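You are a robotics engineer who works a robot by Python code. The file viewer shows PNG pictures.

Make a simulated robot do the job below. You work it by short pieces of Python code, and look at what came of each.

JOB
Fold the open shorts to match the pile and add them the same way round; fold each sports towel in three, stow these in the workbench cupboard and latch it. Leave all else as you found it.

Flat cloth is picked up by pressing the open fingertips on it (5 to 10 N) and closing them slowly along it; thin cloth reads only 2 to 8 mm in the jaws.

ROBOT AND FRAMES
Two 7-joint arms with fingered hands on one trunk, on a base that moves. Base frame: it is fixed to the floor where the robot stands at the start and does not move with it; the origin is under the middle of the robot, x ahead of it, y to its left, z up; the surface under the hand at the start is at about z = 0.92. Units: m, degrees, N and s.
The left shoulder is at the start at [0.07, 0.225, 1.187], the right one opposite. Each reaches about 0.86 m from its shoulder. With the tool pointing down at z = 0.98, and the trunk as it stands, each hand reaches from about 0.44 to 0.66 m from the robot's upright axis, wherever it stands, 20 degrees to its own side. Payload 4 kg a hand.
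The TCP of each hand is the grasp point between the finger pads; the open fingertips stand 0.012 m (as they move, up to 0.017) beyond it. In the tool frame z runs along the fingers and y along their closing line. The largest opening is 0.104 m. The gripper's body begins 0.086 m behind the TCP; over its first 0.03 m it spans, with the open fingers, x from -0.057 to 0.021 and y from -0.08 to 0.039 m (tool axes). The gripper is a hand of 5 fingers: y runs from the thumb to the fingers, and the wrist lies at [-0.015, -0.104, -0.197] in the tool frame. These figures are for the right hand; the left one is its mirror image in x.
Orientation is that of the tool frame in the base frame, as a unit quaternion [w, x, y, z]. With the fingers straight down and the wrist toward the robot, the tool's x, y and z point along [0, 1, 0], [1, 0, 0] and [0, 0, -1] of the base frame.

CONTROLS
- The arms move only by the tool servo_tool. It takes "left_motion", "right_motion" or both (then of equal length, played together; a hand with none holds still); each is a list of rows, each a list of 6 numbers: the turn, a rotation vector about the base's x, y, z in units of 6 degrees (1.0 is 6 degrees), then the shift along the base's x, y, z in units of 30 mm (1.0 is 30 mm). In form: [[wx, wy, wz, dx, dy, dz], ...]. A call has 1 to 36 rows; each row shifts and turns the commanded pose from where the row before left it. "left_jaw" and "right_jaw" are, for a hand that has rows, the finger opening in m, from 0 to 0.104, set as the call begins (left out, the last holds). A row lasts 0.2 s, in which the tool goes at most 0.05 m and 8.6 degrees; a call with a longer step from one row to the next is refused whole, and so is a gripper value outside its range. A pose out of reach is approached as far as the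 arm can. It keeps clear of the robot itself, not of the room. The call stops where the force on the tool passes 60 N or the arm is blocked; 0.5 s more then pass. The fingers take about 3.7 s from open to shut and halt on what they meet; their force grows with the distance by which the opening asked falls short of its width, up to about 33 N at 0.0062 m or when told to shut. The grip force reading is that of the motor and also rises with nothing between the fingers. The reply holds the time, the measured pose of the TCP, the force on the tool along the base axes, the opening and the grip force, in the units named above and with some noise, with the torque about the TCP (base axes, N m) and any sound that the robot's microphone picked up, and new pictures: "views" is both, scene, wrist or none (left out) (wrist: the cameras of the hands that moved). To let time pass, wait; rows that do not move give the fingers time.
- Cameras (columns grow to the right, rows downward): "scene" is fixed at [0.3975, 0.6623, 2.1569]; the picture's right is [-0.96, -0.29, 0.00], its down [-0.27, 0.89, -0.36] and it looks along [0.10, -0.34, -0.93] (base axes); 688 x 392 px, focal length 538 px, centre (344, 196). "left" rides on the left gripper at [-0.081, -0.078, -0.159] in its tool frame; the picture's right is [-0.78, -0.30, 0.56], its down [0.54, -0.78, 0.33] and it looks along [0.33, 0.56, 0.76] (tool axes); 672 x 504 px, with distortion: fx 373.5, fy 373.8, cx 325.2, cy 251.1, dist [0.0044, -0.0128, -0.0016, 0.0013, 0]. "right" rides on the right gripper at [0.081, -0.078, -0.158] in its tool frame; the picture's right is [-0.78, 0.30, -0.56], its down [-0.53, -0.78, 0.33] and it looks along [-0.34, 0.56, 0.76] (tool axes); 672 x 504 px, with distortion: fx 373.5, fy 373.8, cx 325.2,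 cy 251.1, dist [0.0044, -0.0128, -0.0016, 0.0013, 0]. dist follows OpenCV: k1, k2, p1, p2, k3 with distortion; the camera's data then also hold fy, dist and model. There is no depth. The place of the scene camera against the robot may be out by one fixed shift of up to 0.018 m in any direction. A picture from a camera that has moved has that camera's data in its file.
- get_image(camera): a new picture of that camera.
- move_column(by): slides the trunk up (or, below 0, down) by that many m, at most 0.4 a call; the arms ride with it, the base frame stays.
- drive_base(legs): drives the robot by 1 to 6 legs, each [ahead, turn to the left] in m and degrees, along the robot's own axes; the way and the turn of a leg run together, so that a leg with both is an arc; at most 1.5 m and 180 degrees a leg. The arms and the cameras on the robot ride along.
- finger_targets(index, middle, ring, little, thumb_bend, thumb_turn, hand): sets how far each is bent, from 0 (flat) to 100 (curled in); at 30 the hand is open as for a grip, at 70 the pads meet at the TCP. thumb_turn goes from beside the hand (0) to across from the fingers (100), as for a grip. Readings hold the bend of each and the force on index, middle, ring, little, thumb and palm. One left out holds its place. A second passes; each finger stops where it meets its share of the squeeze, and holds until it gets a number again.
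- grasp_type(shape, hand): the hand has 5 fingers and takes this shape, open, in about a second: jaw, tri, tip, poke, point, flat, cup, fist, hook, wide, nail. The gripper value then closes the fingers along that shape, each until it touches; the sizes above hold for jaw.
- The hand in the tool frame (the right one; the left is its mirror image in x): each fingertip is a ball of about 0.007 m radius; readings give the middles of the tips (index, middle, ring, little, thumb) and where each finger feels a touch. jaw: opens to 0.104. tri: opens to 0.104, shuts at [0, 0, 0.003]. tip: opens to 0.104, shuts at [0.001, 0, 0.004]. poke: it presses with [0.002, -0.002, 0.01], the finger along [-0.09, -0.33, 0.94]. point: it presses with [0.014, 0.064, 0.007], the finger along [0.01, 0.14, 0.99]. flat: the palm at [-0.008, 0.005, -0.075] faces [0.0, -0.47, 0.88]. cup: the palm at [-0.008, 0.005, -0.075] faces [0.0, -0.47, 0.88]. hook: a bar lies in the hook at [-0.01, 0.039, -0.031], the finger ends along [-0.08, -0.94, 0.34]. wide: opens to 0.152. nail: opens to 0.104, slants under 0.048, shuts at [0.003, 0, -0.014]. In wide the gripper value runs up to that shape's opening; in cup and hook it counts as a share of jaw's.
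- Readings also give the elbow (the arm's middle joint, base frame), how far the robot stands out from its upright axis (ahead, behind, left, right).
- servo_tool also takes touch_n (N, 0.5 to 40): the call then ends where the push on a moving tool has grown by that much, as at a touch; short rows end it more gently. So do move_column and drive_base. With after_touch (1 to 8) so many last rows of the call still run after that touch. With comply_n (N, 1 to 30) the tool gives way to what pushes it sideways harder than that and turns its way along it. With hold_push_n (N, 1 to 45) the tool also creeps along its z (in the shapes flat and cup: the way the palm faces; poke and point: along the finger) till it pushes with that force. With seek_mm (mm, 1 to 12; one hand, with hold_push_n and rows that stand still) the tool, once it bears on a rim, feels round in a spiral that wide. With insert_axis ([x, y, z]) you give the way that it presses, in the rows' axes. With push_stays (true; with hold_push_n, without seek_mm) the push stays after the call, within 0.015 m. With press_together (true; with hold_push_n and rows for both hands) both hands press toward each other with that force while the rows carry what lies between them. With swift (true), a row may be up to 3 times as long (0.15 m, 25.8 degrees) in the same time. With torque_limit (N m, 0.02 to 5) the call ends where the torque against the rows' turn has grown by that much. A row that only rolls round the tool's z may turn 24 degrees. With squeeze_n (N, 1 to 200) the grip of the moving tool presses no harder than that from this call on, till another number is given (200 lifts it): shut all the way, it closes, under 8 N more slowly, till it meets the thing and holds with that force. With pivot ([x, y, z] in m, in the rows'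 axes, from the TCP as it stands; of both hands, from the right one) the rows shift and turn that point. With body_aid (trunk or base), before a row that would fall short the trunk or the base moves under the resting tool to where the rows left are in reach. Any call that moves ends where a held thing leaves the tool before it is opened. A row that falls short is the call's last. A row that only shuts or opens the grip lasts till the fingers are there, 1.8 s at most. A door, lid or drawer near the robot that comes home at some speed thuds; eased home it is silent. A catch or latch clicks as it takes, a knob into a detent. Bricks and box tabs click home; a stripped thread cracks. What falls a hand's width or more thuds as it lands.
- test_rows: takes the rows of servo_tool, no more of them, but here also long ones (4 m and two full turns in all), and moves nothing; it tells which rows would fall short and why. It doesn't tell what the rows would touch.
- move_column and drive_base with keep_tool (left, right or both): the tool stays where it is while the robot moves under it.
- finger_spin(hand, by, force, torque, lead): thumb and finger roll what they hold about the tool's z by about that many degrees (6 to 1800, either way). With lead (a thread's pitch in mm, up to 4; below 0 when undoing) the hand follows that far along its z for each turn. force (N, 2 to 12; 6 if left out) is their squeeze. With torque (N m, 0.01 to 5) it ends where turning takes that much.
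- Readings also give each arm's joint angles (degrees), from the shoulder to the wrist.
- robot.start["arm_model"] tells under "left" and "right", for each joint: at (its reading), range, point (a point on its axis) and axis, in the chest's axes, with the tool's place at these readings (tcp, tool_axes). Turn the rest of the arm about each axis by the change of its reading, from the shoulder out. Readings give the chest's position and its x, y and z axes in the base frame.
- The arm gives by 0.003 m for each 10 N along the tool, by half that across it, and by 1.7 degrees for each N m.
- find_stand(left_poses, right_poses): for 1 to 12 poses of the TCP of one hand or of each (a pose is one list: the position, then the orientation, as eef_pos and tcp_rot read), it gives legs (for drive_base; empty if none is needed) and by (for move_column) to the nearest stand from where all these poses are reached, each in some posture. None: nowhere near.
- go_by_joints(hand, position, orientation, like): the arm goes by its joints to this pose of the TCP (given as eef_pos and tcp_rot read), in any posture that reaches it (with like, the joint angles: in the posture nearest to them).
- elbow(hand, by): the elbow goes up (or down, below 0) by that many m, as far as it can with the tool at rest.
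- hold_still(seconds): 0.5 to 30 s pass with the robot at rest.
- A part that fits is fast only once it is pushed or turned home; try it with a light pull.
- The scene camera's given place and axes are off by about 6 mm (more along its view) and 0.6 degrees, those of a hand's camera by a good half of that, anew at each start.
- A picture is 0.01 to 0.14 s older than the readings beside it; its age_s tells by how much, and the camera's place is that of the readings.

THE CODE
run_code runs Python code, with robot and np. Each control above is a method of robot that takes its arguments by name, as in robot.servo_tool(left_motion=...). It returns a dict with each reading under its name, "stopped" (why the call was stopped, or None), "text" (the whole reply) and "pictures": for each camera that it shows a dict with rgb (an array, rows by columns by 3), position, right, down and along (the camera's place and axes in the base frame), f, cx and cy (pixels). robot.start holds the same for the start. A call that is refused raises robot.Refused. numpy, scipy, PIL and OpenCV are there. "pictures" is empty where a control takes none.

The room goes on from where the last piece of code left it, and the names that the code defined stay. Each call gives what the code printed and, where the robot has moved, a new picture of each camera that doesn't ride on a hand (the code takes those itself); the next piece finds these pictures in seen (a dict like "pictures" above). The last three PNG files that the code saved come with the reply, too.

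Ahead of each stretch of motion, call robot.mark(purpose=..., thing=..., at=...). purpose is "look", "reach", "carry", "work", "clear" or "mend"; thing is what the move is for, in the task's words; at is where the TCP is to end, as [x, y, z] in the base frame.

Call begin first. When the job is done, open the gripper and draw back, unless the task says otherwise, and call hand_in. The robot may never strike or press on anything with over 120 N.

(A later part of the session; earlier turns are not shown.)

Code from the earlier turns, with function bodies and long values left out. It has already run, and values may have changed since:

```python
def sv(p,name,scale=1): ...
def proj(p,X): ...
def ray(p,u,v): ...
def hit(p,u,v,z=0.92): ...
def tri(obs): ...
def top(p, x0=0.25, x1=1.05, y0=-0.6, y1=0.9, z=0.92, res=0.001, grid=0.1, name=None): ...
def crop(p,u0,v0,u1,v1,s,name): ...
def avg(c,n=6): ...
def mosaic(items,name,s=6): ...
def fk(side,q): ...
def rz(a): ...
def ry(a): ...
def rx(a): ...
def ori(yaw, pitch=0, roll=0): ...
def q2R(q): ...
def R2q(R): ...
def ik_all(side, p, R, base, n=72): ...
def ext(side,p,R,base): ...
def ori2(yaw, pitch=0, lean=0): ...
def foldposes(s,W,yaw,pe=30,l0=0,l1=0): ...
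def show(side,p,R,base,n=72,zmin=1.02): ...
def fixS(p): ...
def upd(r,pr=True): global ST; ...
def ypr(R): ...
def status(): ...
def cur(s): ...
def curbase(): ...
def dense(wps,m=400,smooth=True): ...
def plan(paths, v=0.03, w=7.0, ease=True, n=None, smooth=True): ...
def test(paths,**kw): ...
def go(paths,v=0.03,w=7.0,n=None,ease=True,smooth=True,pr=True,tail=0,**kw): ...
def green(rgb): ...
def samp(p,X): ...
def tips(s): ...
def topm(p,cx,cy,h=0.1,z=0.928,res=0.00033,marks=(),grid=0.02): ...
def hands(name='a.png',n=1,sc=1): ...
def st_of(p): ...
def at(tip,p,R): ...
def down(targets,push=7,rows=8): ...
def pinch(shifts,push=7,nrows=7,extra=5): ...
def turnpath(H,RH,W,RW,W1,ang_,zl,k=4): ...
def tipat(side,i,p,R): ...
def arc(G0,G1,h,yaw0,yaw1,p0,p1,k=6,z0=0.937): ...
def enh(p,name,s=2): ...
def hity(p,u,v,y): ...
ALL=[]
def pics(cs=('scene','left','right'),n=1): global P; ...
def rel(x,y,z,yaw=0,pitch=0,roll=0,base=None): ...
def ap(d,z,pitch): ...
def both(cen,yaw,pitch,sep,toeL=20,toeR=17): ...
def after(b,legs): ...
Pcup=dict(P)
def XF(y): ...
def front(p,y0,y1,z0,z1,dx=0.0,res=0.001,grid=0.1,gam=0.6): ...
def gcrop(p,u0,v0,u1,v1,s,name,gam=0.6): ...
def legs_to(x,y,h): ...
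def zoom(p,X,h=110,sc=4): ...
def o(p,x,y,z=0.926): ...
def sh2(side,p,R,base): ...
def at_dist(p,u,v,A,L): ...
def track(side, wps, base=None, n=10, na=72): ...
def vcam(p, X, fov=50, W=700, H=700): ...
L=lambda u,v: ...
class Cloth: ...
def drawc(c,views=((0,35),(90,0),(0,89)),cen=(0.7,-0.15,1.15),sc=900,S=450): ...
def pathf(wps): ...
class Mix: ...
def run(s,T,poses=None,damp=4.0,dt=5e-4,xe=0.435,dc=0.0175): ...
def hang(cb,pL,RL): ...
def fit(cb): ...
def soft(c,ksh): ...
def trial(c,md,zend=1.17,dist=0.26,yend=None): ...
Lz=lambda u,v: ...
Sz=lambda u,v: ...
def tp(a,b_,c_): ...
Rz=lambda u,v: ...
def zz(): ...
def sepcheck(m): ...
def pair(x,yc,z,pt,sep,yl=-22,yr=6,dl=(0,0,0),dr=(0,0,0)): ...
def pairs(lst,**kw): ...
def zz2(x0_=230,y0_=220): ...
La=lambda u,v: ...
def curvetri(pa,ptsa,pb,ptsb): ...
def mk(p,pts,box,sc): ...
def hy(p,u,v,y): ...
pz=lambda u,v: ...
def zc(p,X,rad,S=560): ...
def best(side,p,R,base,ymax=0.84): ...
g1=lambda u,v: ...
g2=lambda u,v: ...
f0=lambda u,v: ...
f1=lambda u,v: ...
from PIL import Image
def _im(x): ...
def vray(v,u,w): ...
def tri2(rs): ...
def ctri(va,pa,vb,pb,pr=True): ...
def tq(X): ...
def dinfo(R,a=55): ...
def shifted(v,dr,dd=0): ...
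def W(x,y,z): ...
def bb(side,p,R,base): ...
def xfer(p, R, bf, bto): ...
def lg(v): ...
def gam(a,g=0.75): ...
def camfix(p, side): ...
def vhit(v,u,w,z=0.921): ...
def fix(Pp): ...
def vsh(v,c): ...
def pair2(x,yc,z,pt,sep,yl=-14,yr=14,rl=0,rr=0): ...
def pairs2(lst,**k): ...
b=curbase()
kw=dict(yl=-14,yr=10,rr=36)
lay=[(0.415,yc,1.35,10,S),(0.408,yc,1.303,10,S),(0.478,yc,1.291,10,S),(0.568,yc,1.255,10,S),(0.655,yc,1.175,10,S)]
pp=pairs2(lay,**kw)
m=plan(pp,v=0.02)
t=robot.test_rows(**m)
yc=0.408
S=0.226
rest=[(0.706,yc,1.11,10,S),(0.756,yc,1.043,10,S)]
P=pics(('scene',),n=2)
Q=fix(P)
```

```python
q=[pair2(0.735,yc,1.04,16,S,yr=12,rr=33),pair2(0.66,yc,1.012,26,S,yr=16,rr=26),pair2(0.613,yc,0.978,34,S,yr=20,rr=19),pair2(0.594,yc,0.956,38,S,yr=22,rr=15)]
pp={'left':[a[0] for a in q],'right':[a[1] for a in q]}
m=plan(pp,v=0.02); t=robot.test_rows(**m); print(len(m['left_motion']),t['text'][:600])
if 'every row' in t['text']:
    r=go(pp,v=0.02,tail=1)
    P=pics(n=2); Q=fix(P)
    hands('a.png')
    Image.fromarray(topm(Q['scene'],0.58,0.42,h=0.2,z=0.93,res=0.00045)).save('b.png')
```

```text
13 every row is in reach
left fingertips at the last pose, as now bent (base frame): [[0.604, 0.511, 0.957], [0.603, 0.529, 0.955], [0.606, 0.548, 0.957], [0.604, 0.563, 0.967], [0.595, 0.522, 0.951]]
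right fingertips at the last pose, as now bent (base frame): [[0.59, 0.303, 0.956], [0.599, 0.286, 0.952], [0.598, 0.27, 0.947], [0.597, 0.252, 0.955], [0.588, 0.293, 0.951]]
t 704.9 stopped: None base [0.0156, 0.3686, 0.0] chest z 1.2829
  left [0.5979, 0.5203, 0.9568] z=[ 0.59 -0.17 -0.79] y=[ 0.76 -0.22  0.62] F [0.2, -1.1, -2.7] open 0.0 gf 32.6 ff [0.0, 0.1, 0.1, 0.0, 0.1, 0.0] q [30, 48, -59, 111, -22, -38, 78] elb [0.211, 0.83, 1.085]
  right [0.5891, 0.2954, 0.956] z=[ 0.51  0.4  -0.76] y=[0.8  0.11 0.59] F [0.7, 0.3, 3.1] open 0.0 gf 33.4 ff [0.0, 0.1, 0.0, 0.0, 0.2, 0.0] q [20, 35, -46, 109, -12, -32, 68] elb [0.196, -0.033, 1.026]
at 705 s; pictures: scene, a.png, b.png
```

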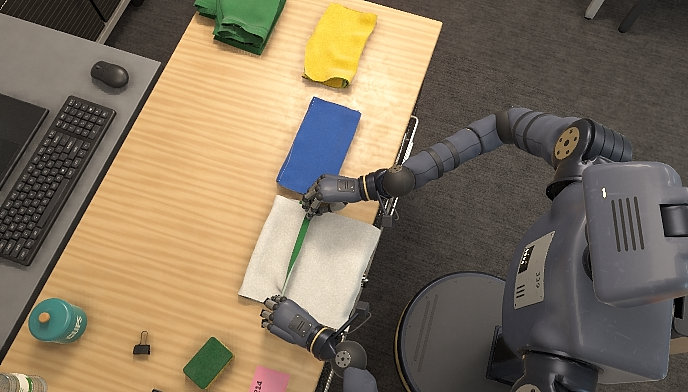

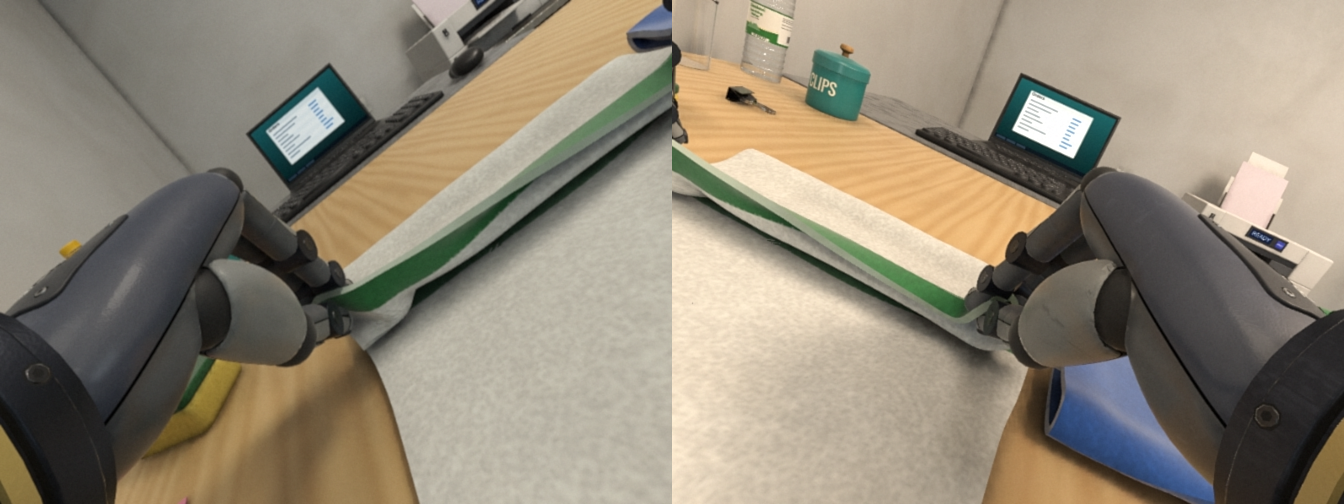

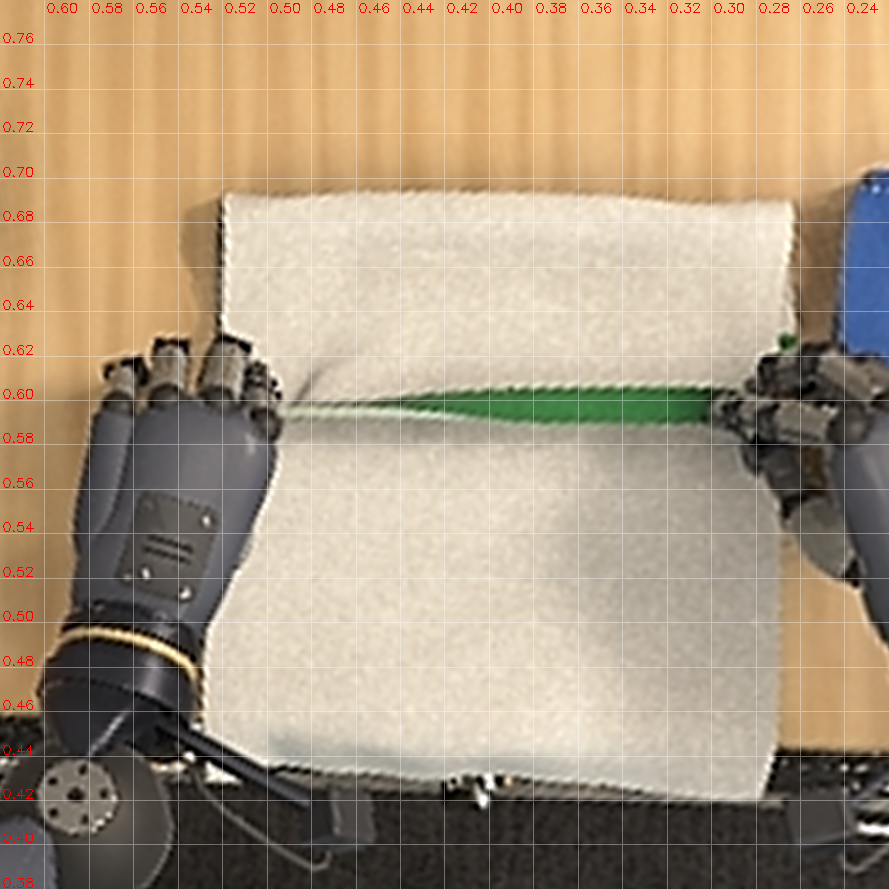

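```python
k1=dict(yl=-14,yr=22,rr=15)
r=go(pairs2([(0.582,yc,0.955,39,S)],**k1),n=3)
robot.mark(purpose='clear',thing='white sports towel',at=[0.52,yc,0.97])
q=[pair2(0.578,yc,0.956,40,S,**k1),pair2(0.553,yc,0.96,42,S,yr=20,rr=12),pair2(0.52,yc-0.004,0.97,45,0.22,yl=-12,yr=15,rr=6)]
m=plan({'left':[a[0] for a in q],'right':[a[1] for a in q]},n=7)
z3=[[0.0]*6]*4
r=robot.servo_tool(left_motion=z3+[list(x) for x in m['left_motion']],right_motion=z3+[list(x) for x in m['right_motion']],left_jaw=0.034,right_jaw=0.034); upd(r)
P=pics(n=2); Q=fix(P)
hands('a.png')
Image.fromarray(topm(Q['scene'],0.58,0.42,h=0.2,z=0.928,res=0.00045)).save('b.png')
```

```text
t 706.0 stopped: None base [0.0156, 0.3686, 0.0] chest z 1.2822
  left [0.5865, 0.5216, 0.9551] z=[ 0.6  -0.18 -0.78] y=[ 0.75 -0.22  0.63] F [1.0, -0.2, -2.2] open 0.0 gf 33.3 ff [0.0, 0.0, 0.1, 0.0, 0.0, 0.1] q [27, 49, -58, 113, -25, -38, 79] elb [0.2, 0.833, 1.081]
  right [0.5772, 0.2956, 0.9557] z=[ 0.52  0.4  -0.75] y=[0.79 0.11 0.61] F [1.4, 1.6, 1.9] open 0.0 gf 33.3 ff [0.1, 0.1, 0.1, 0.0, 0.1, 0.0] q [17, 36, -45, 111, -15, -32, 70] elb [0.184, -0.036, 1.022]
t 709.9 stopped: None base [0.0156, 0.3686, 0.0] chest z 1.2827
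  left [0.5249, 0.5178, 0.9697] z=[ 0.69 -0.18 -0.71] y=[ 0.68 -0.18  0.71] F [-0.3, 1.1, -3.0] open 0.0363 gf 0.0 ff [0.0, 0.1, 0.0, 0.0, 0.0, 0.1] q [13, 51, -54, 123, -43, -44, 87] elb [0.149, 0.842, 1.071]
  right [0.5162, 0.2976, 0.969] z=[ 0.68  0.23 -0.7 ] y=[0.7  0.08 0.71] F [2.1, -0.2, 1.5] open 0.035 gf 0.0 ff [0.1, 0.0, 0.1, 0.1, 0.0, 0.0] q [1, 29, -42, 122, -42, -42, 69] elb [0.11, -0.002, 0.988]
at 710 s; pictures: scene, a.png, b.png
```

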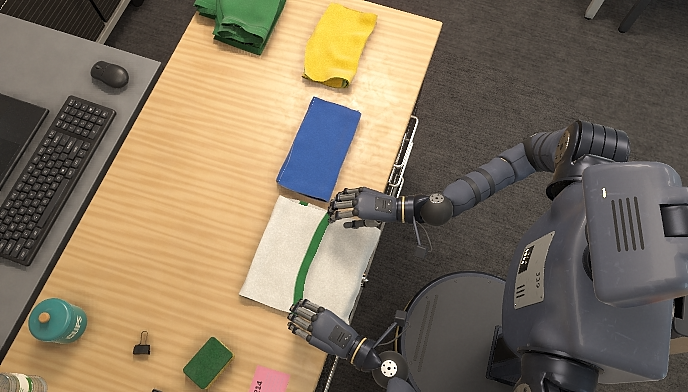

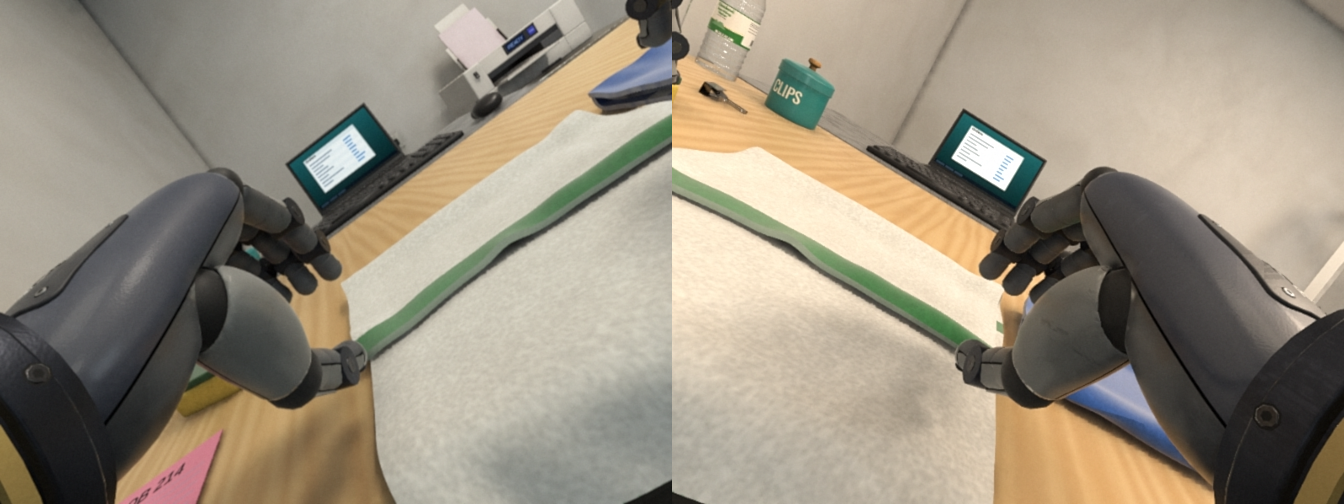

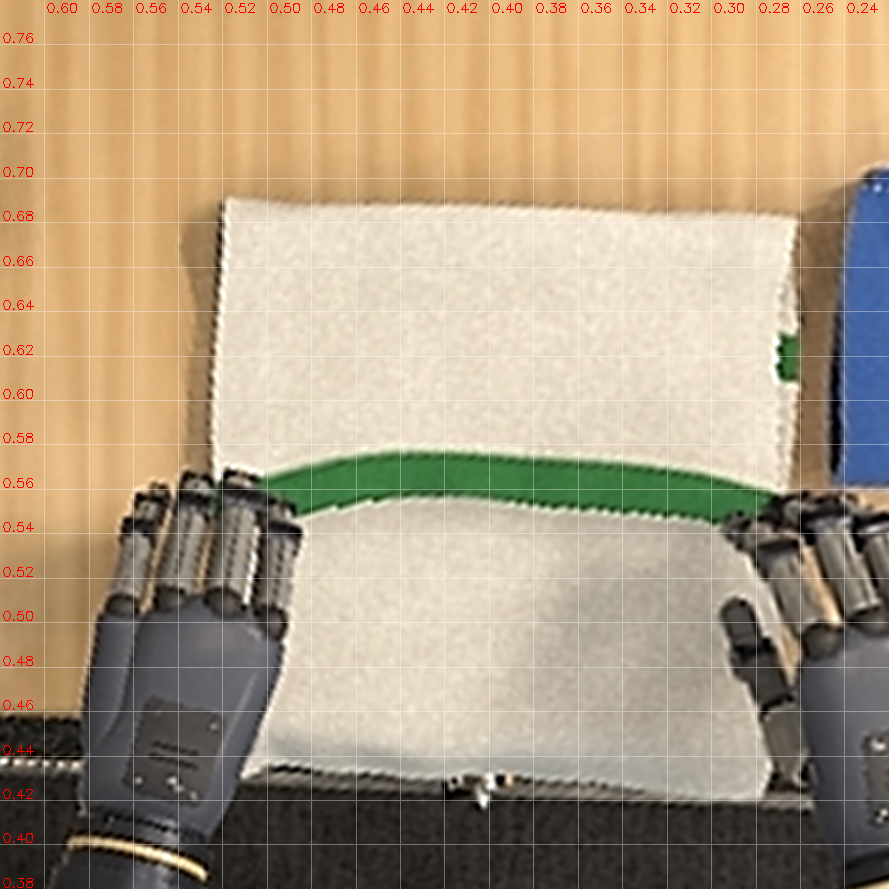

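```python
yc2=0.3955; S2=0.21; k2=dict(yl=-8,yr=8)
w=[(0.46,yc2,0.966,48,0.213),(0.425,yc2,0.95,50,S2),(0.428,yc2,0.916,50,S2),(0.453,yc2,0.9135,50,S2)]
pp=pairs2(w,**k2); print(pp['left'][-1][0],pp['right'][-1][0])
m=plan(pp,v=0.016); t=robot.test_rows(**m); print(len(m['left_motion']),t['text'][:200])
if 'every row' in t['text']:
    robot.mark(purpose='reach',thing='near edge of the white sports towel',at=[0.445,0.402,0.95])
    r=go(pp,v=0.016,tail=1,left_jaw=0.045,right_jaw=0.045)
    P=pics(n=2); Q=fix(P)
    print(np.array(tips('left'))[[0,4]],np.array(tips('right'))[[0,4]])
    hands('a.png')
    vs=[zc(Q[c],cur(c)[0],0.05,560) for c in ('left','right')]
    Image.fromarray(np.hstack([gam(v['rgb']) for v in vs])).save('b.png')
```

```text
[0.45721384 0.50629541 0.9135    ] [0.44878616 0.29646459 0.9135    ]
13 every row is in reach
left fingertips at the last pose, as now bent (base frame): [[0.474, 0.497, 0.929], [0.477, 0.514, 0.931], [0.477, 0.531, 0.932], [0.472, 0.547, 0.941], [0.443, 0.509, 0.892]]
ri
t 713.1 stopped: None base [0.0156, 0.3686, 0.0] chest z 1.2824
  left [0.4566, 0.5062, 0.9138] z=[ 0.76 -0.14 -0.64] y=[ 0.63 -0.11  0.77] F [-1.9, 1.7, -3.9] open 0.0452 gf 0.0 ff [0.1, 0.0, 0.0, 0.0, 0.0, 0.0] q [0, 46, -59, 119, -74, -52, 103] elb [0.097, 0.821, 1.04]
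  right [0.4482, 0.2965, 0.9135] z=[ 0.76  0.08 -0.64] y=[0.64 0.06 0.77] F [1.2, -0.4, 1.9] open 0.0446 gf 0.1 ff [0.1, 0.0, 0.0, 0.0, 0.0, 0.0] q [-14, 24, -45, 117, -80, -44, 87] elb [0.032, 0.023, 0.981]
[[0.4761 0.4969 0.9338]
 [0.4401 0.509  0.8891]] [[0.47   0.3057 0.933 ]
 [0.4319 0.2947 0.8886]]
at 713 s; pictures: scene, a.png, b.png
```

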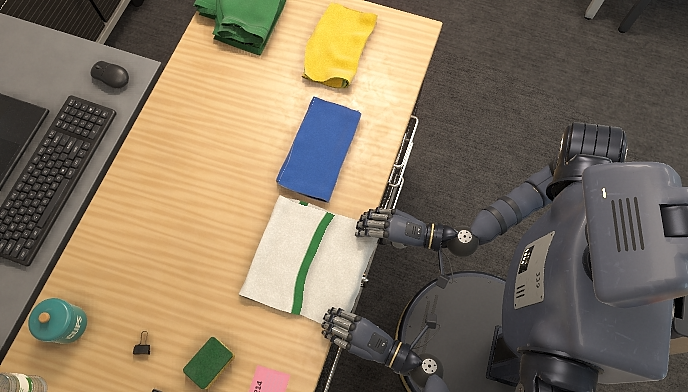

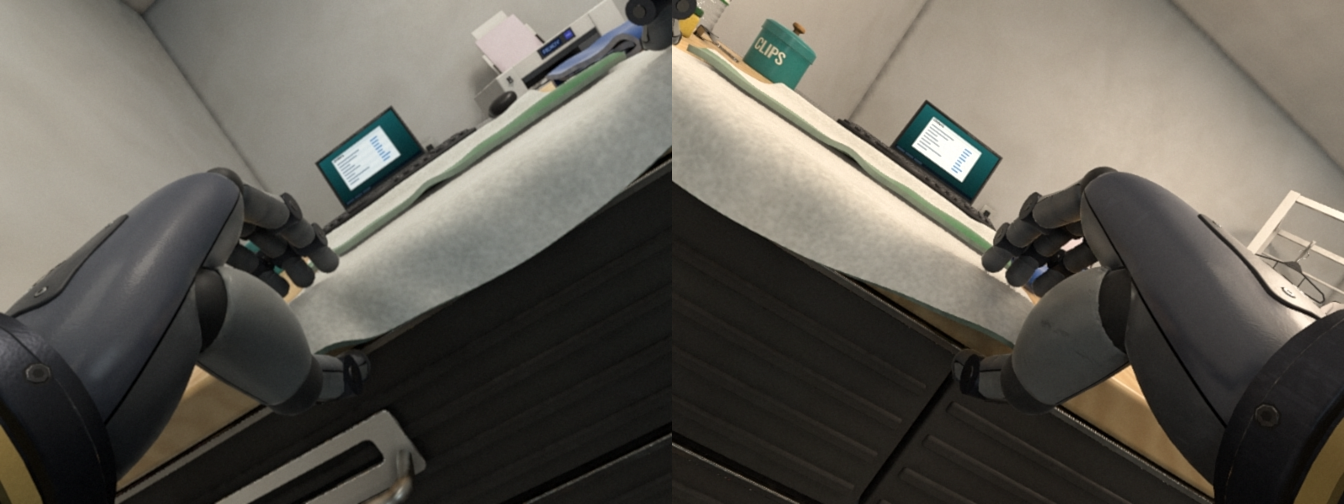

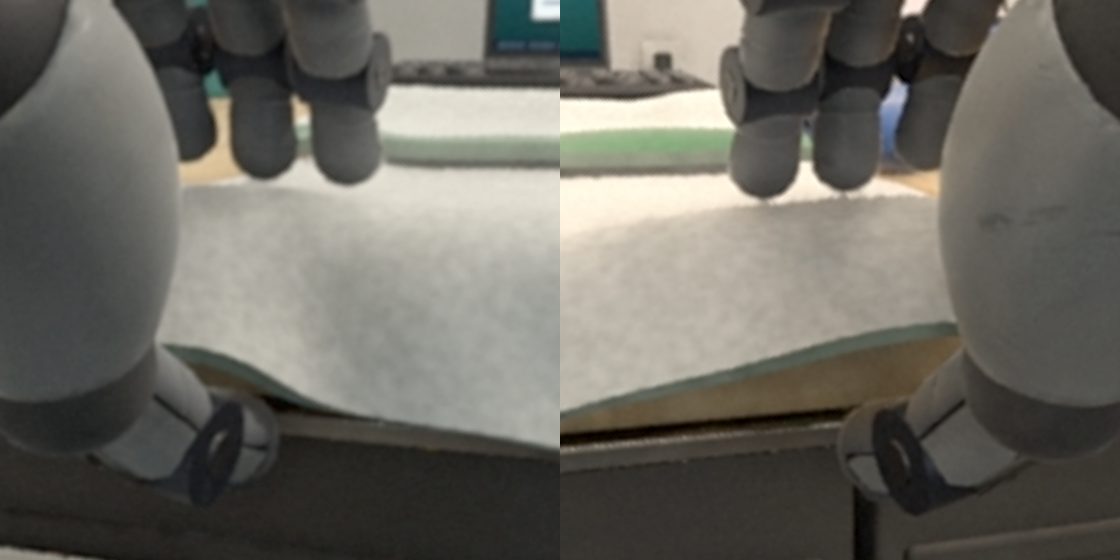

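```python
pl,Rl=cur('left'); pr_,Rr=cur('right')
r=go({'left':[(pl+[0.0015,0.005,0.006],Rl),(pl+[0.0015,0.005,0.044],Rl)],'right':[(pr_+[0,0,0.006],Rr),(pr_+[0,0,0.044],Rr)]},n=7)
P=pics(n=2); Q=fix(P)
vs=[zc(Q[c],cur(c)[0],0.05,560) for c in ('left','right')]
Image.fromarray(np.hstack([gam(v['rgb']) for v in vs])).save('b.png')
```

```text
t 715.0 stopped: None base [0.0156, 0.3686, 0.0] chest z 1.2824
  left [0.4581, 0.5115, 0.9579] z=[ 0.76 -0.14 -0.64] y=[ 0.63 -0.11  0.77] F [-0.7, -1.0, -3.8] open 0.0452 gf 0.0 ff [0.0, 0.1, 0.0, 0.0, 0.0, 0.0] q [0, 49, -56, 127, -66, -53, 96] elb [0.1, 0.834, 1.054]
  right [0.4482, 0.297, 0.9572] z=[ 0.76  0.08 -0.64] y=[0.64 0.06 0.77] F [1.1, 0.8, 1.2] open 0.0446 gf 0.1 ff [0.0, 0.0, 0.0, 0.0, 0.0, 0.1] q [-13, 24, -44, 125, -71, -46, 76] elb [0.033, 0.023, 0.981]
at 715 s; pictures: scene, b.png
```

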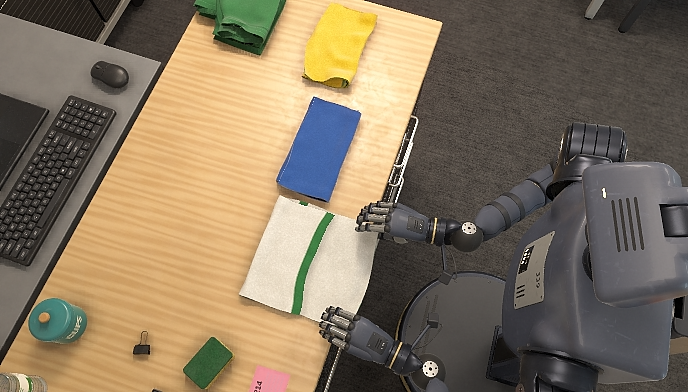

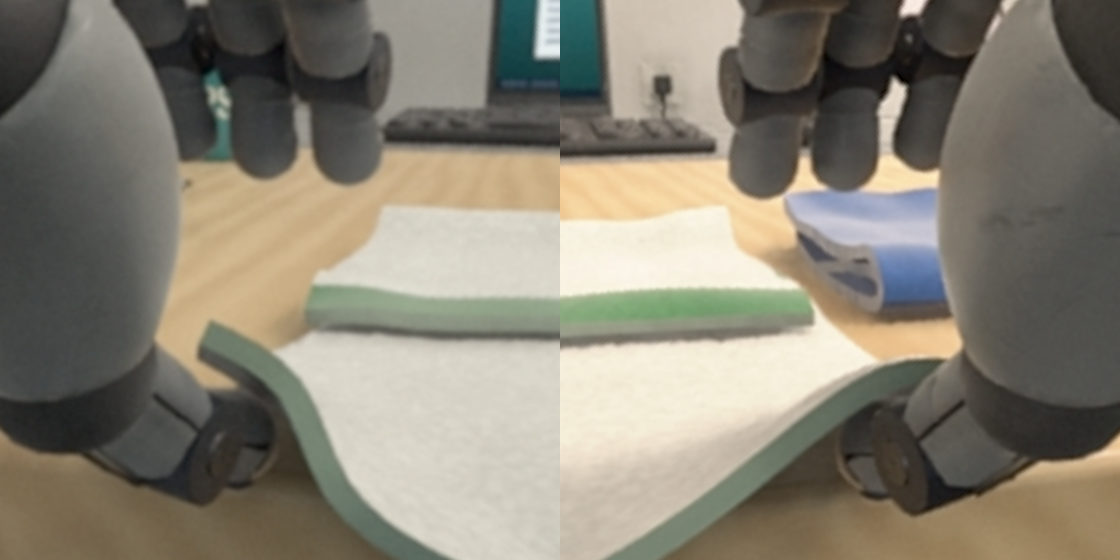

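```python
r=go({'left':[(np.array([0.457,0.505,0.956]),Rl),(np.array([0.453,0.504,0.952]),Rl)],'right':[(np.array([0.447,0.297,0.956]),Rr),(np.array([0.443,0.297,0.952]),Rr)]},n=9,tail=2,left_jaw=0.0,right_jaw=0.0)
P=pics(n=2); Q=fix(P)
vs=[zc(Q[c],cur(c)[0],0.05,560) for c in ('left','right')]
Image.fromarray(np.hstack([gam(v['rgb']) for v in vs])).save('b.png')
```

```text
t 719.7 stopped: None base [0.0156, 0.3686, 0.0] chest z 1.2824
  left [0.4531, 0.5038, 0.952] z=[ 0.76 -0.14 -0.64] y=[ 0.63 -0.11  0.77] F [0.0, 0.3, -2.3] open 0.0 gf 33.0 ff [0.0, 0.0, 0.0, 0.1, 0.0, 0.1] q [0, 48, -57, 126, -68, -53, 96] elb [0.097, 0.828, 1.047]
  right [0.4433, 0.2967, 0.9526] z=[ 0.76  0.08 -0.64] y=[0.64 0.06 0.77] F [1.6, 0.6, 2.1] open 0.0 gf 33.1 ff [0.0, 0.1, 0.1, 0.1, 0.1, 0.0] q [-14, 24, -45, 124, -73, -46, 77] elb [0.028, 0.022, 0.982]
at 720 s; pictures: scene, b.png
```

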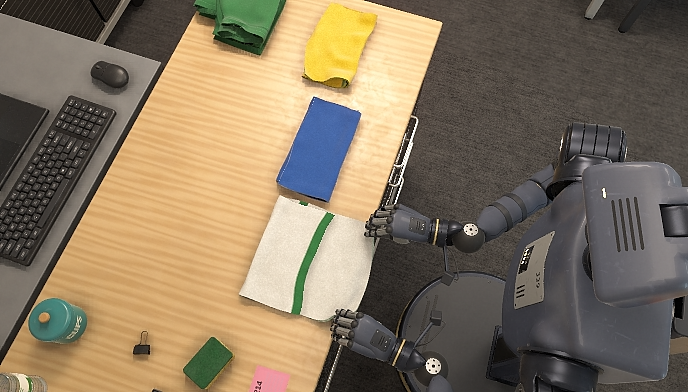

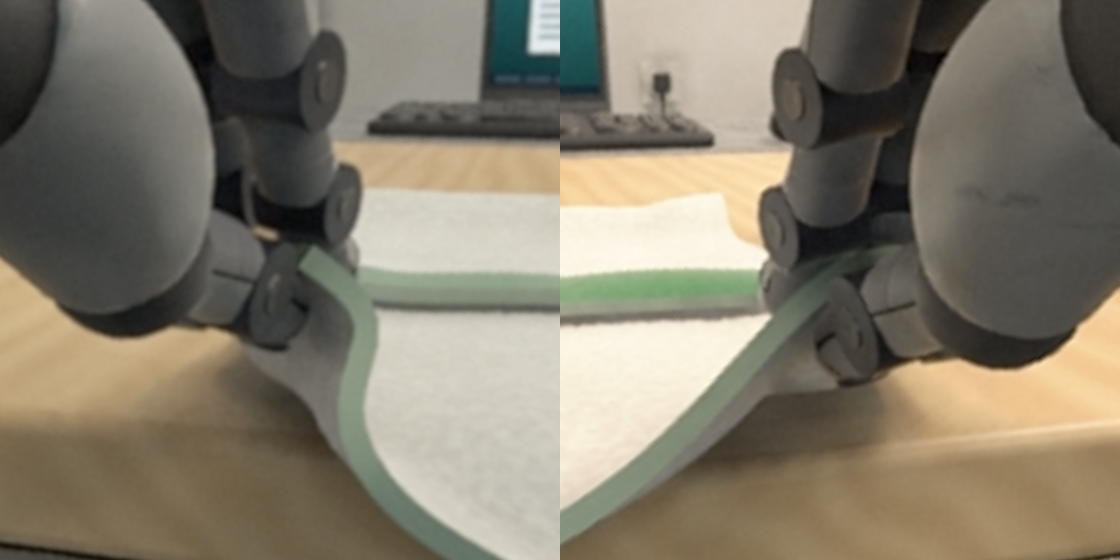

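```python
S3=0.218; yc3=0.40
f2=[(0.472,yc3,0.99,40,S3),(0.512,yc3,1.012,25,S3),(0.562,yc3,1.016,10,S3),(0.61,yc3,0.997,-5,S3),(0.641,yc3,0.966,-18,S3)]
pp=pairs2(f2,**k2); m=plan(pp,v=0.018,w=6); t=robot.test_rows(**m); print(len(m['left_motion']),t['text'][:200])
if 'every row' in t['text']:
    robot.mark(purpose='work',thing='white sports towel (second fold)',at=[0.641,0.398,0.966])
    r=go(pp,v=0.018,w=6,tail=1)
    P=pics(n=2); Q=fix(P)
    hands('a.png')
    Image.fromarray(topm(Q['scene'],0.6,0.39,h=0.18,z=0.935,res=0.00045)).save('b.png')
```

```text
16 every row is in reach
left fingertips at the last pose, as now bent (base frame): [[0.646, 0.5, 0.959], [0.644, 0.519, 0.964], [0.65, 0.535, 0.965], [0.658, 0.549, 0.976], [0.641, 0.508, 0.964]]
right
t 723.6 stopped: None base [0.0156, 0.3686, 0.0] chest z 1.2818
  left [0.6449, 0.5074, 0.9663] z=[-0.31  0.05 -0.95] y=[ 0.93 -0.18 -0.31] F [-2.1, -0.1, 2.4] open 0.0 gf 32.9 ff [0.0, 0.0, 0.1, 0.0, 0.1, 0.0] q [60, 23, -56, 74, 48, -84, 28] elb [0.362, 0.71, 1.137]
  right [0.6362, 0.2892, 0.9657] z=[-0.3  -0.03 -0.95] y=[ 0.95  0.1  -0.3 ] F [-1.3, -0.6, 2.0] open 0.0 gf 32.7 ff [0.0, 0.0, 0.0, 0.0, 0.0, 0.0] q [53, 12, -43, 75, 32, -93, 31] elb [0.359, 0.093, 1.098]
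at 724 s; pictures: scene, a.png, b.png
```

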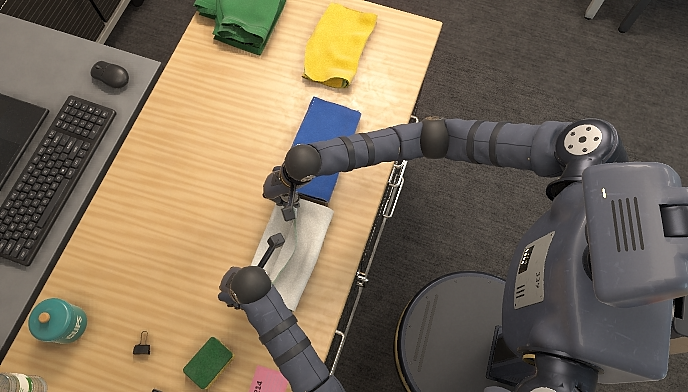

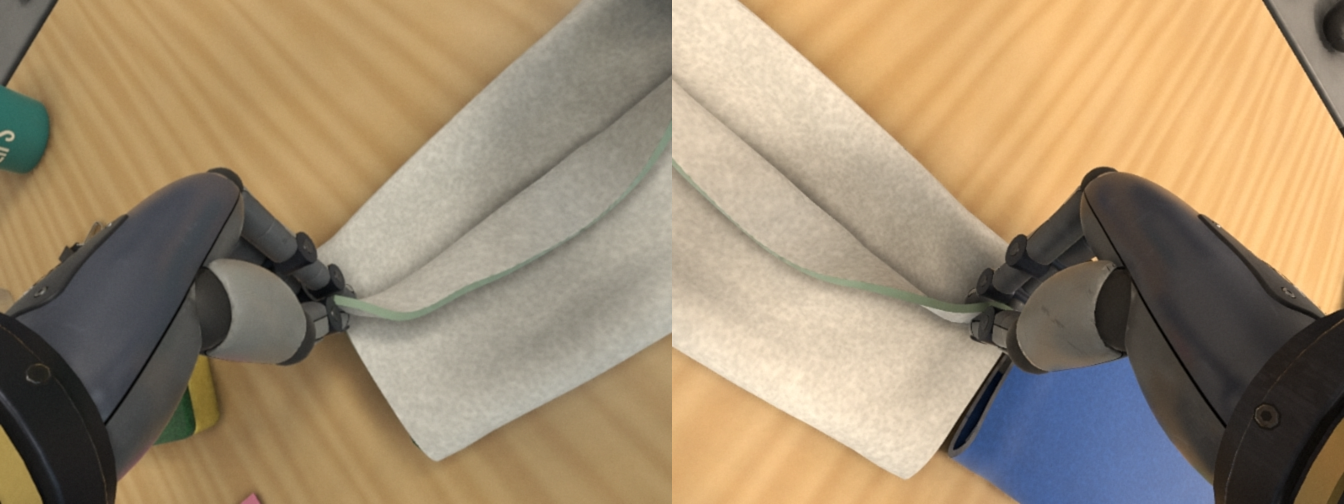

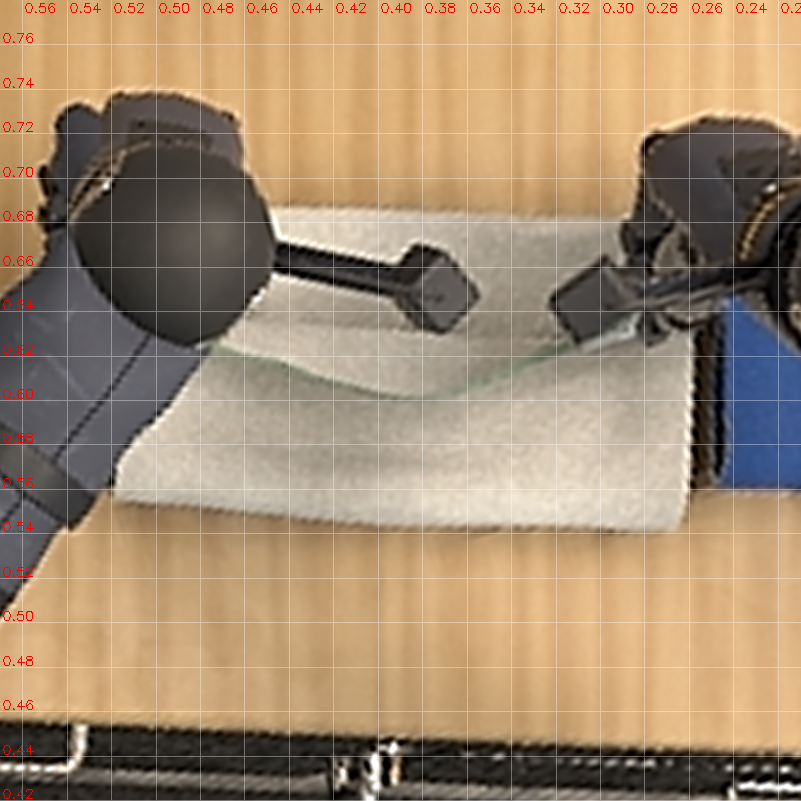

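```python
w=[(0.643,yc3,0.985,-26,0.228),(0.652,yc3,0.985,-34,0.231)]
pp=pairs2(w,**k2); m=plan(pp,v=0.01,w=4); t=robot.test_rows(**m); print(len(m['left_motion']),t['text'][:300])
if 'every row' in t['text']:
    robot.mark(purpose='mend',thing='hem of the white sports towel',at=[0.652,0.398,0.985])
    r=go(pp,v=0.01,w=4,tail=2)
    P=pics(n=2); Q=fix(P)
    hands('a.png')
    Image.fromarray(topm(Q['scene'],0.6,0.39,h=0.18,z=0.935,res=0.00045)).save('b.png')
```

```text
7 every row is in reach
left fingertips at the last pose, as now bent (base frame): [[0.656, 0.506, 0.978], [0.656, 0.525, 0.985], [0.662, 0.541, 0.984], [0.672, 0.554, 0.994], [0.653, 0.514, 0.983]]
right fingertips at the last pose, as now bent (base frame): [[0.645, 0.289, 0.981], [0.647, 0.271, 0.
t 725.6 stopped: None base [0.0156, 0.3686, 0.0] chest z 1.2821
  left [0.6566, 0.5136, 0.9845] z=[-0.55  0.1  -0.83] y=[ 0.82 -0.15 -0.56] F [-1.8, 0.0, 1.8] open 0.0 gf 33.3 ff [0.0, 0.0, 0.0, 0.0, 0.0, 0.1] q [70, 12, -56, 46, 55, -94, 16] elb [0.399, 0.648, 1.183]
  right [0.6478, 0.2829, 0.985] z=[-0.56 -0.06 -0.83] y=[ 0.82  0.08 -0.56] F [0.1, 1.3, 0.8] open 0.0 gf 32.7 ff [0.0, 0.0, 0.1, 0.0, 0.1, 0.0] q [66, 5, -46, 48, 42, -98, 23] elb [0.398, 0.134, 1.163]
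at 726 s; pictures: scene, a.png, b.png
```

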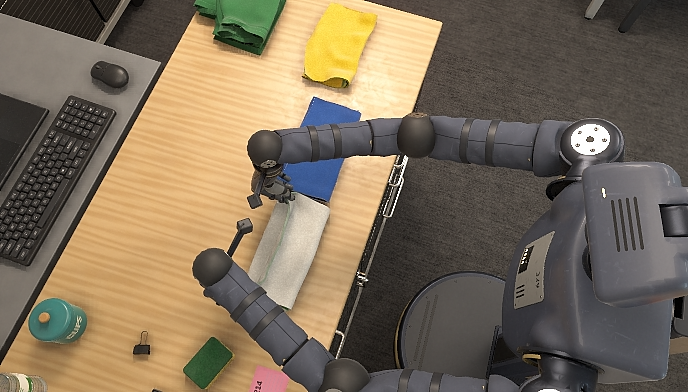

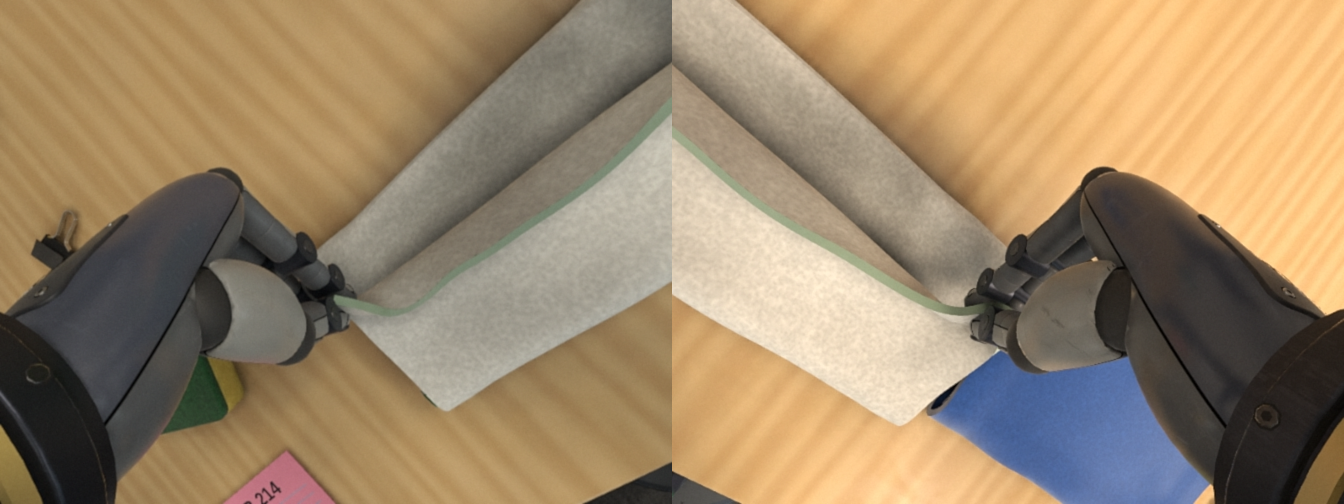

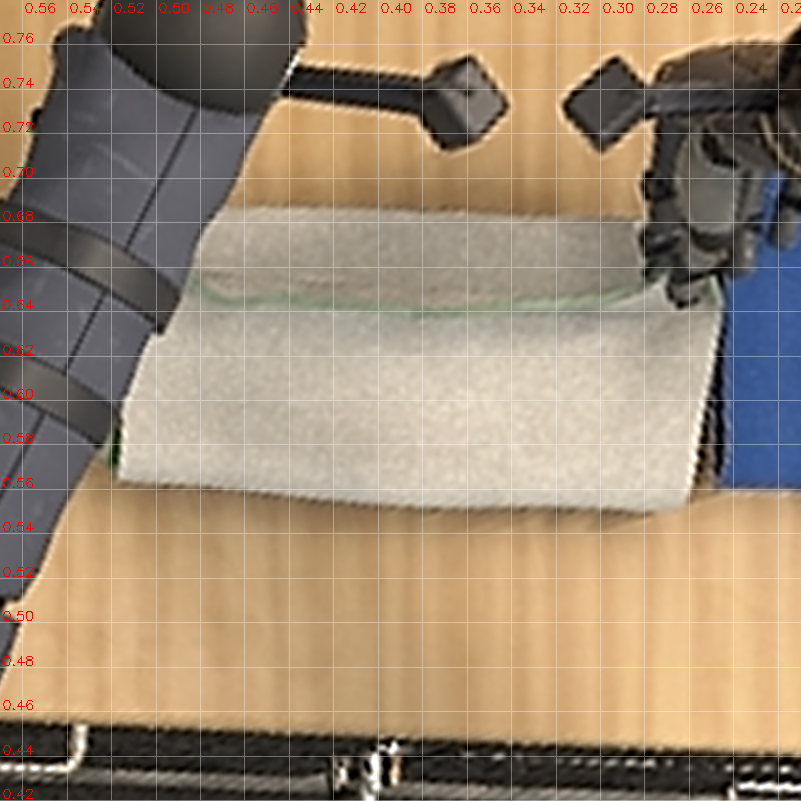

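```python
pp=pairs2([(0.652,yc3,0.982,-34,0.231)],yl=24,yr=-24); m=plan(pp,v=0.01,w=6); t=robot.test_rows(**m); print(len(m['left_motion']),t['text'][:300])
if 'every row' in t['text']:
    r=go(pp,v=0.01,w=6,tail=2)
    P=pics(n=2); Q=fix(P)
    hands('a.png')
    Image.fromarray(topm(Q['scene'],0.6,0.39,h=0.18,z=0.935,res=0.00045)).save('b.png')
```

```text
8 every row is in reach
left fingertips at the last pose, as now bent (base frame): [[0.66, 0.507, 0.975], [0.65, 0.522, 0.983], [0.647, 0.539, 0.982], [0.648, 0.556, 0.991], [0.654, 0.512, 0.982]]
right fingertips at the last pose, as now bent (base frame): [[0.649, 0.289, 0.978], [0.641, 0.273, 0.97
t 728.1 stopped: None base [0.0156, 0.3686, 0.0] chest z 1.2821
  left [0.6564, 0.5131, 0.9818] z=[-0.52 -0.21 -0.83] y=[ 0.77  0.31 -0.56] F [-2.2, -1.3, 2.4] open 0.0 gf 33.2 ff [0.1, 0.0, 0.0, 0.0, 0.1, 0.1] q [67, 14, -52, 51, 50, -97, 48] elb [0.391, 0.66, 1.169]
  right [0.6471, 0.2825, 0.9816] z=[-0.5   0.25 -0.83] y=[ 0.74 -0.37 -0.56] F [0.1, 0.7, 2.4] open 0.0 gf 33.2 ff [0.0, 0.0, 0.0, 0.1, 0.0, 0.1] q [64, 8, -47, 54, 44, -100, 57] elb [0.392, 0.113, 1.153]
at 728 s; pictures: scene, a.png, b.png
```

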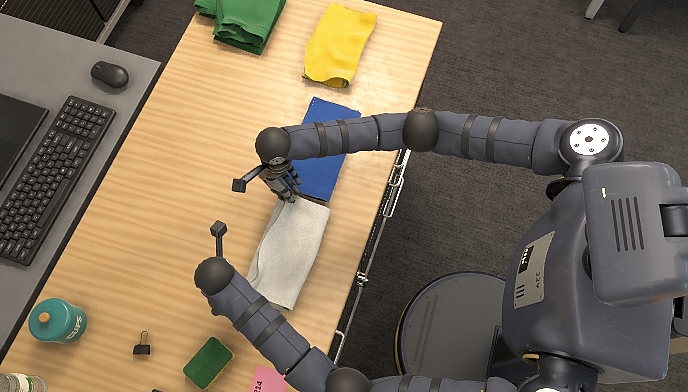

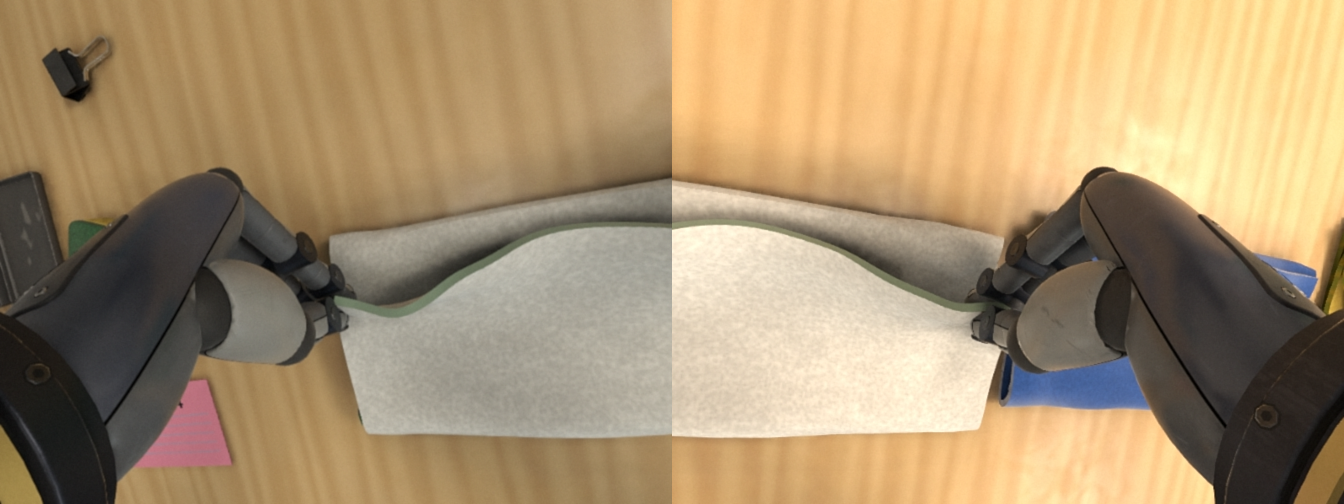

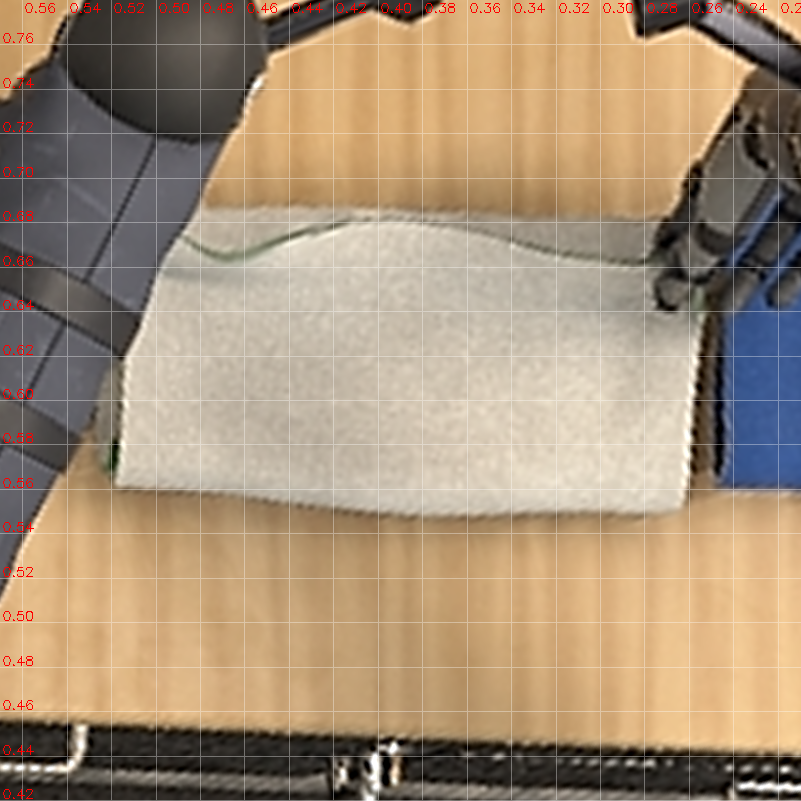

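```python
robot.mark(purpose='clear',thing='white sports towel',at=[0.66,0.398,1.05])
r=go(pairs2([(0.653,yc3,0.969,-28,0.226)],yl=18,yr=-18),n=4)
q=[pair2(0.66,yc3,0.975,-26,0.228,yl=16,yr=-16),pair2(0.668,yc3,1.0,-18,0.235,yl=10,yr=-10),pair2(0.65,yc3,1.05,0,0.26,yl=0,yr=0)]
m=plan({'left':[a[0] for a in q],'right':[a[1] for a in q]},n=8)
z3=[[0.0]*6]*3
r=robot.servo_tool(left_motion=z3+[list(x) for x in m['left_motion']],right_motion=z3+[list(x) for x in m['right_motion']],left_jaw=0.035,right_jaw=0.035); upd(r)
P=pics(n=2); Q=fix(P)
hands('a.png')
```

```text
t 729.7 stopped: None base [0.0156, 0.3686, 0.0] chest z 1.2822
  left [0.6584, 0.5109, 0.9691] z=[-0.45 -0.13 -0.88] y=[ 0.85  0.24 -0.47] F [-0.9, 1.0, 2.2] open 0.0 gf 33.3 ff [0.0, 0.0, 0.0, 0.0, 0.0, 0.0] q [64, 16, -54, 59, 48, -93, 46] elb [0.383, 0.673, 1.155]
  right [0.6478, 0.2847, 0.9697] z=[-0.45  0.16 -0.88] y=[ 0.83 -0.31 -0.47] F [1.8, 1.8, 1.3] open 0.0 gf 32.7 ff [0.0, 0.1, 0.0, 0.0, 0.0, 0.1] q [62, 10, -50, 60, 41, -97, 54] elb [0.386, 0.105, 1.141]
t 733.2 stopped: None base [0.0156, 0.3686, 0.0] chest z 1.2822
  left [0.6544, 0.5285, 1.0499] z=[ 0.  0. -1.] y=[ 1.   -0.03  0.  ] F [-0.3, 0.5, -0.2] open 0.0356 gf 0.1 ff [0.0, 0.0, 0.0, 0.0, 0.1, 0.1] q [61, 32, -55, 94, 39, -83, 45] elb [0.344, 0.76, 1.155]
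  right [0.6453, 0.2682, 1.0495] z=[ 0.01 -0.   -1.  ] y=[ 1.   -0.04  0.01] F [0.7, 2.0, 1.7] open 0.036 gf 0.1 ff [0.0, 0.0, 0.0, 0.0, 0.0, 0.0] q [59, 24, -52, 94, 30, -91, 51] elb [0.361, 0.029, 1.133]
at 733 s; pictures: scene, a.png
```

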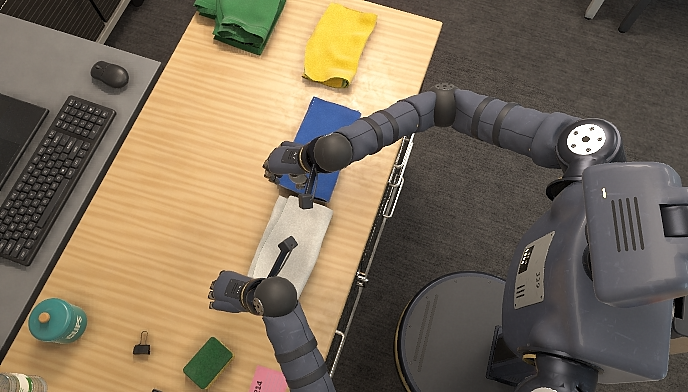

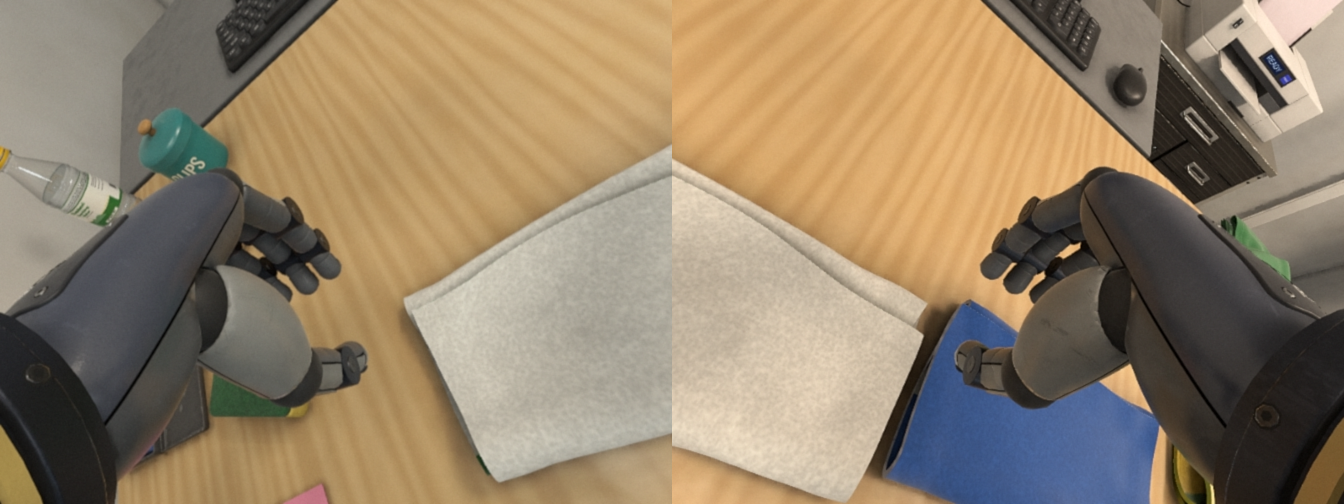

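```python
print(type(Pcup), list(Pcup.keys()) if isinstance(Pcup,dict) else len(Pcup))
print(type(ALL),len(ALL))
try:
    print(type(ALL[0]), ALL[0][:2] if isinstance(ALL[0],tuple) else list(ALL[0].keys()))
except Exception as e: print(e)
pc=Pcup if 'rgb' in Pcup else Pcup[[k for k in Pcup][0]]
print(pc['position'])
Image.fromarray(gam(pc['rgb'],0.55)).resize((1344,1008),Image.BICUBIC).save('a.png')
```

```text
<class 'dict'> ['scene', 'left', 'right']
<class 'list'> 170
<class 'tuple'> ('left', {'position': array([0.4269, 0.2312, 1.3026]), 'right': array([-0.2954, -0.777 , -0.5558]), 'down': array([-0.7768,  0.534 , -0.3337]), 'along': array([ 0.5561,  0.3332, -0.7614]), 'f': 373.5, 'cx': 325.2, 'cy': 251.1, 'fy': 373.8, 'dist': array([ 0.0044, -0.0128, -0.0016,  0.0013,  0.    ]), 'model': 'radial', 'age_s': 0.018, 'rgb': array([[[142, 137, 126],
        [142, 137, 127],
        [141, 137, 126],
        ...,
        [ 68, 115,  71],
        [ 68, 114,  71],
        [ 68, 115,  72]],

       [[142, 137, 126],
        [142, 138, 127],
        [142, 138, 127],
        ...,
        [ 69, 116,  72],
        [ 69, 116,  72],
        [ 69, 117,  72]],

       [[142, 139, 127],
        [142, 138, 128],
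        [142, 138, 128],
        ...,
        [ 69, 116,  72],
        [ 69, 116,  72],
        [ 69, 116,  73]],

       ...,

       [[103,  86,  44],
        [130, 110,  64],
        [140, 119,  67],
        ...,
        [ 29,  26,  23],
        [ 25,  23,  19],
        [ 24,  21,  18]],

       [[ 75,  60,  25],
        [117,  99,  58],
        [136, 116,  67],
        ...,
        [ 29,  27,  23],
        [ 26,  23,  20],
        [ 23,  21,  17]],

       [[ 54,  41,  12],
        [101,  86,  47],
        [131, 113,  65],
        ...,
        [ 32,  29,  25],
        [ 28,  25,  22],
        [ 24,  22,  18]]], shape=(504, 672, 3), dtype=uint8)})
[0.3985 0.6773 2.1569]
at 733 s; pictures: a.png
```

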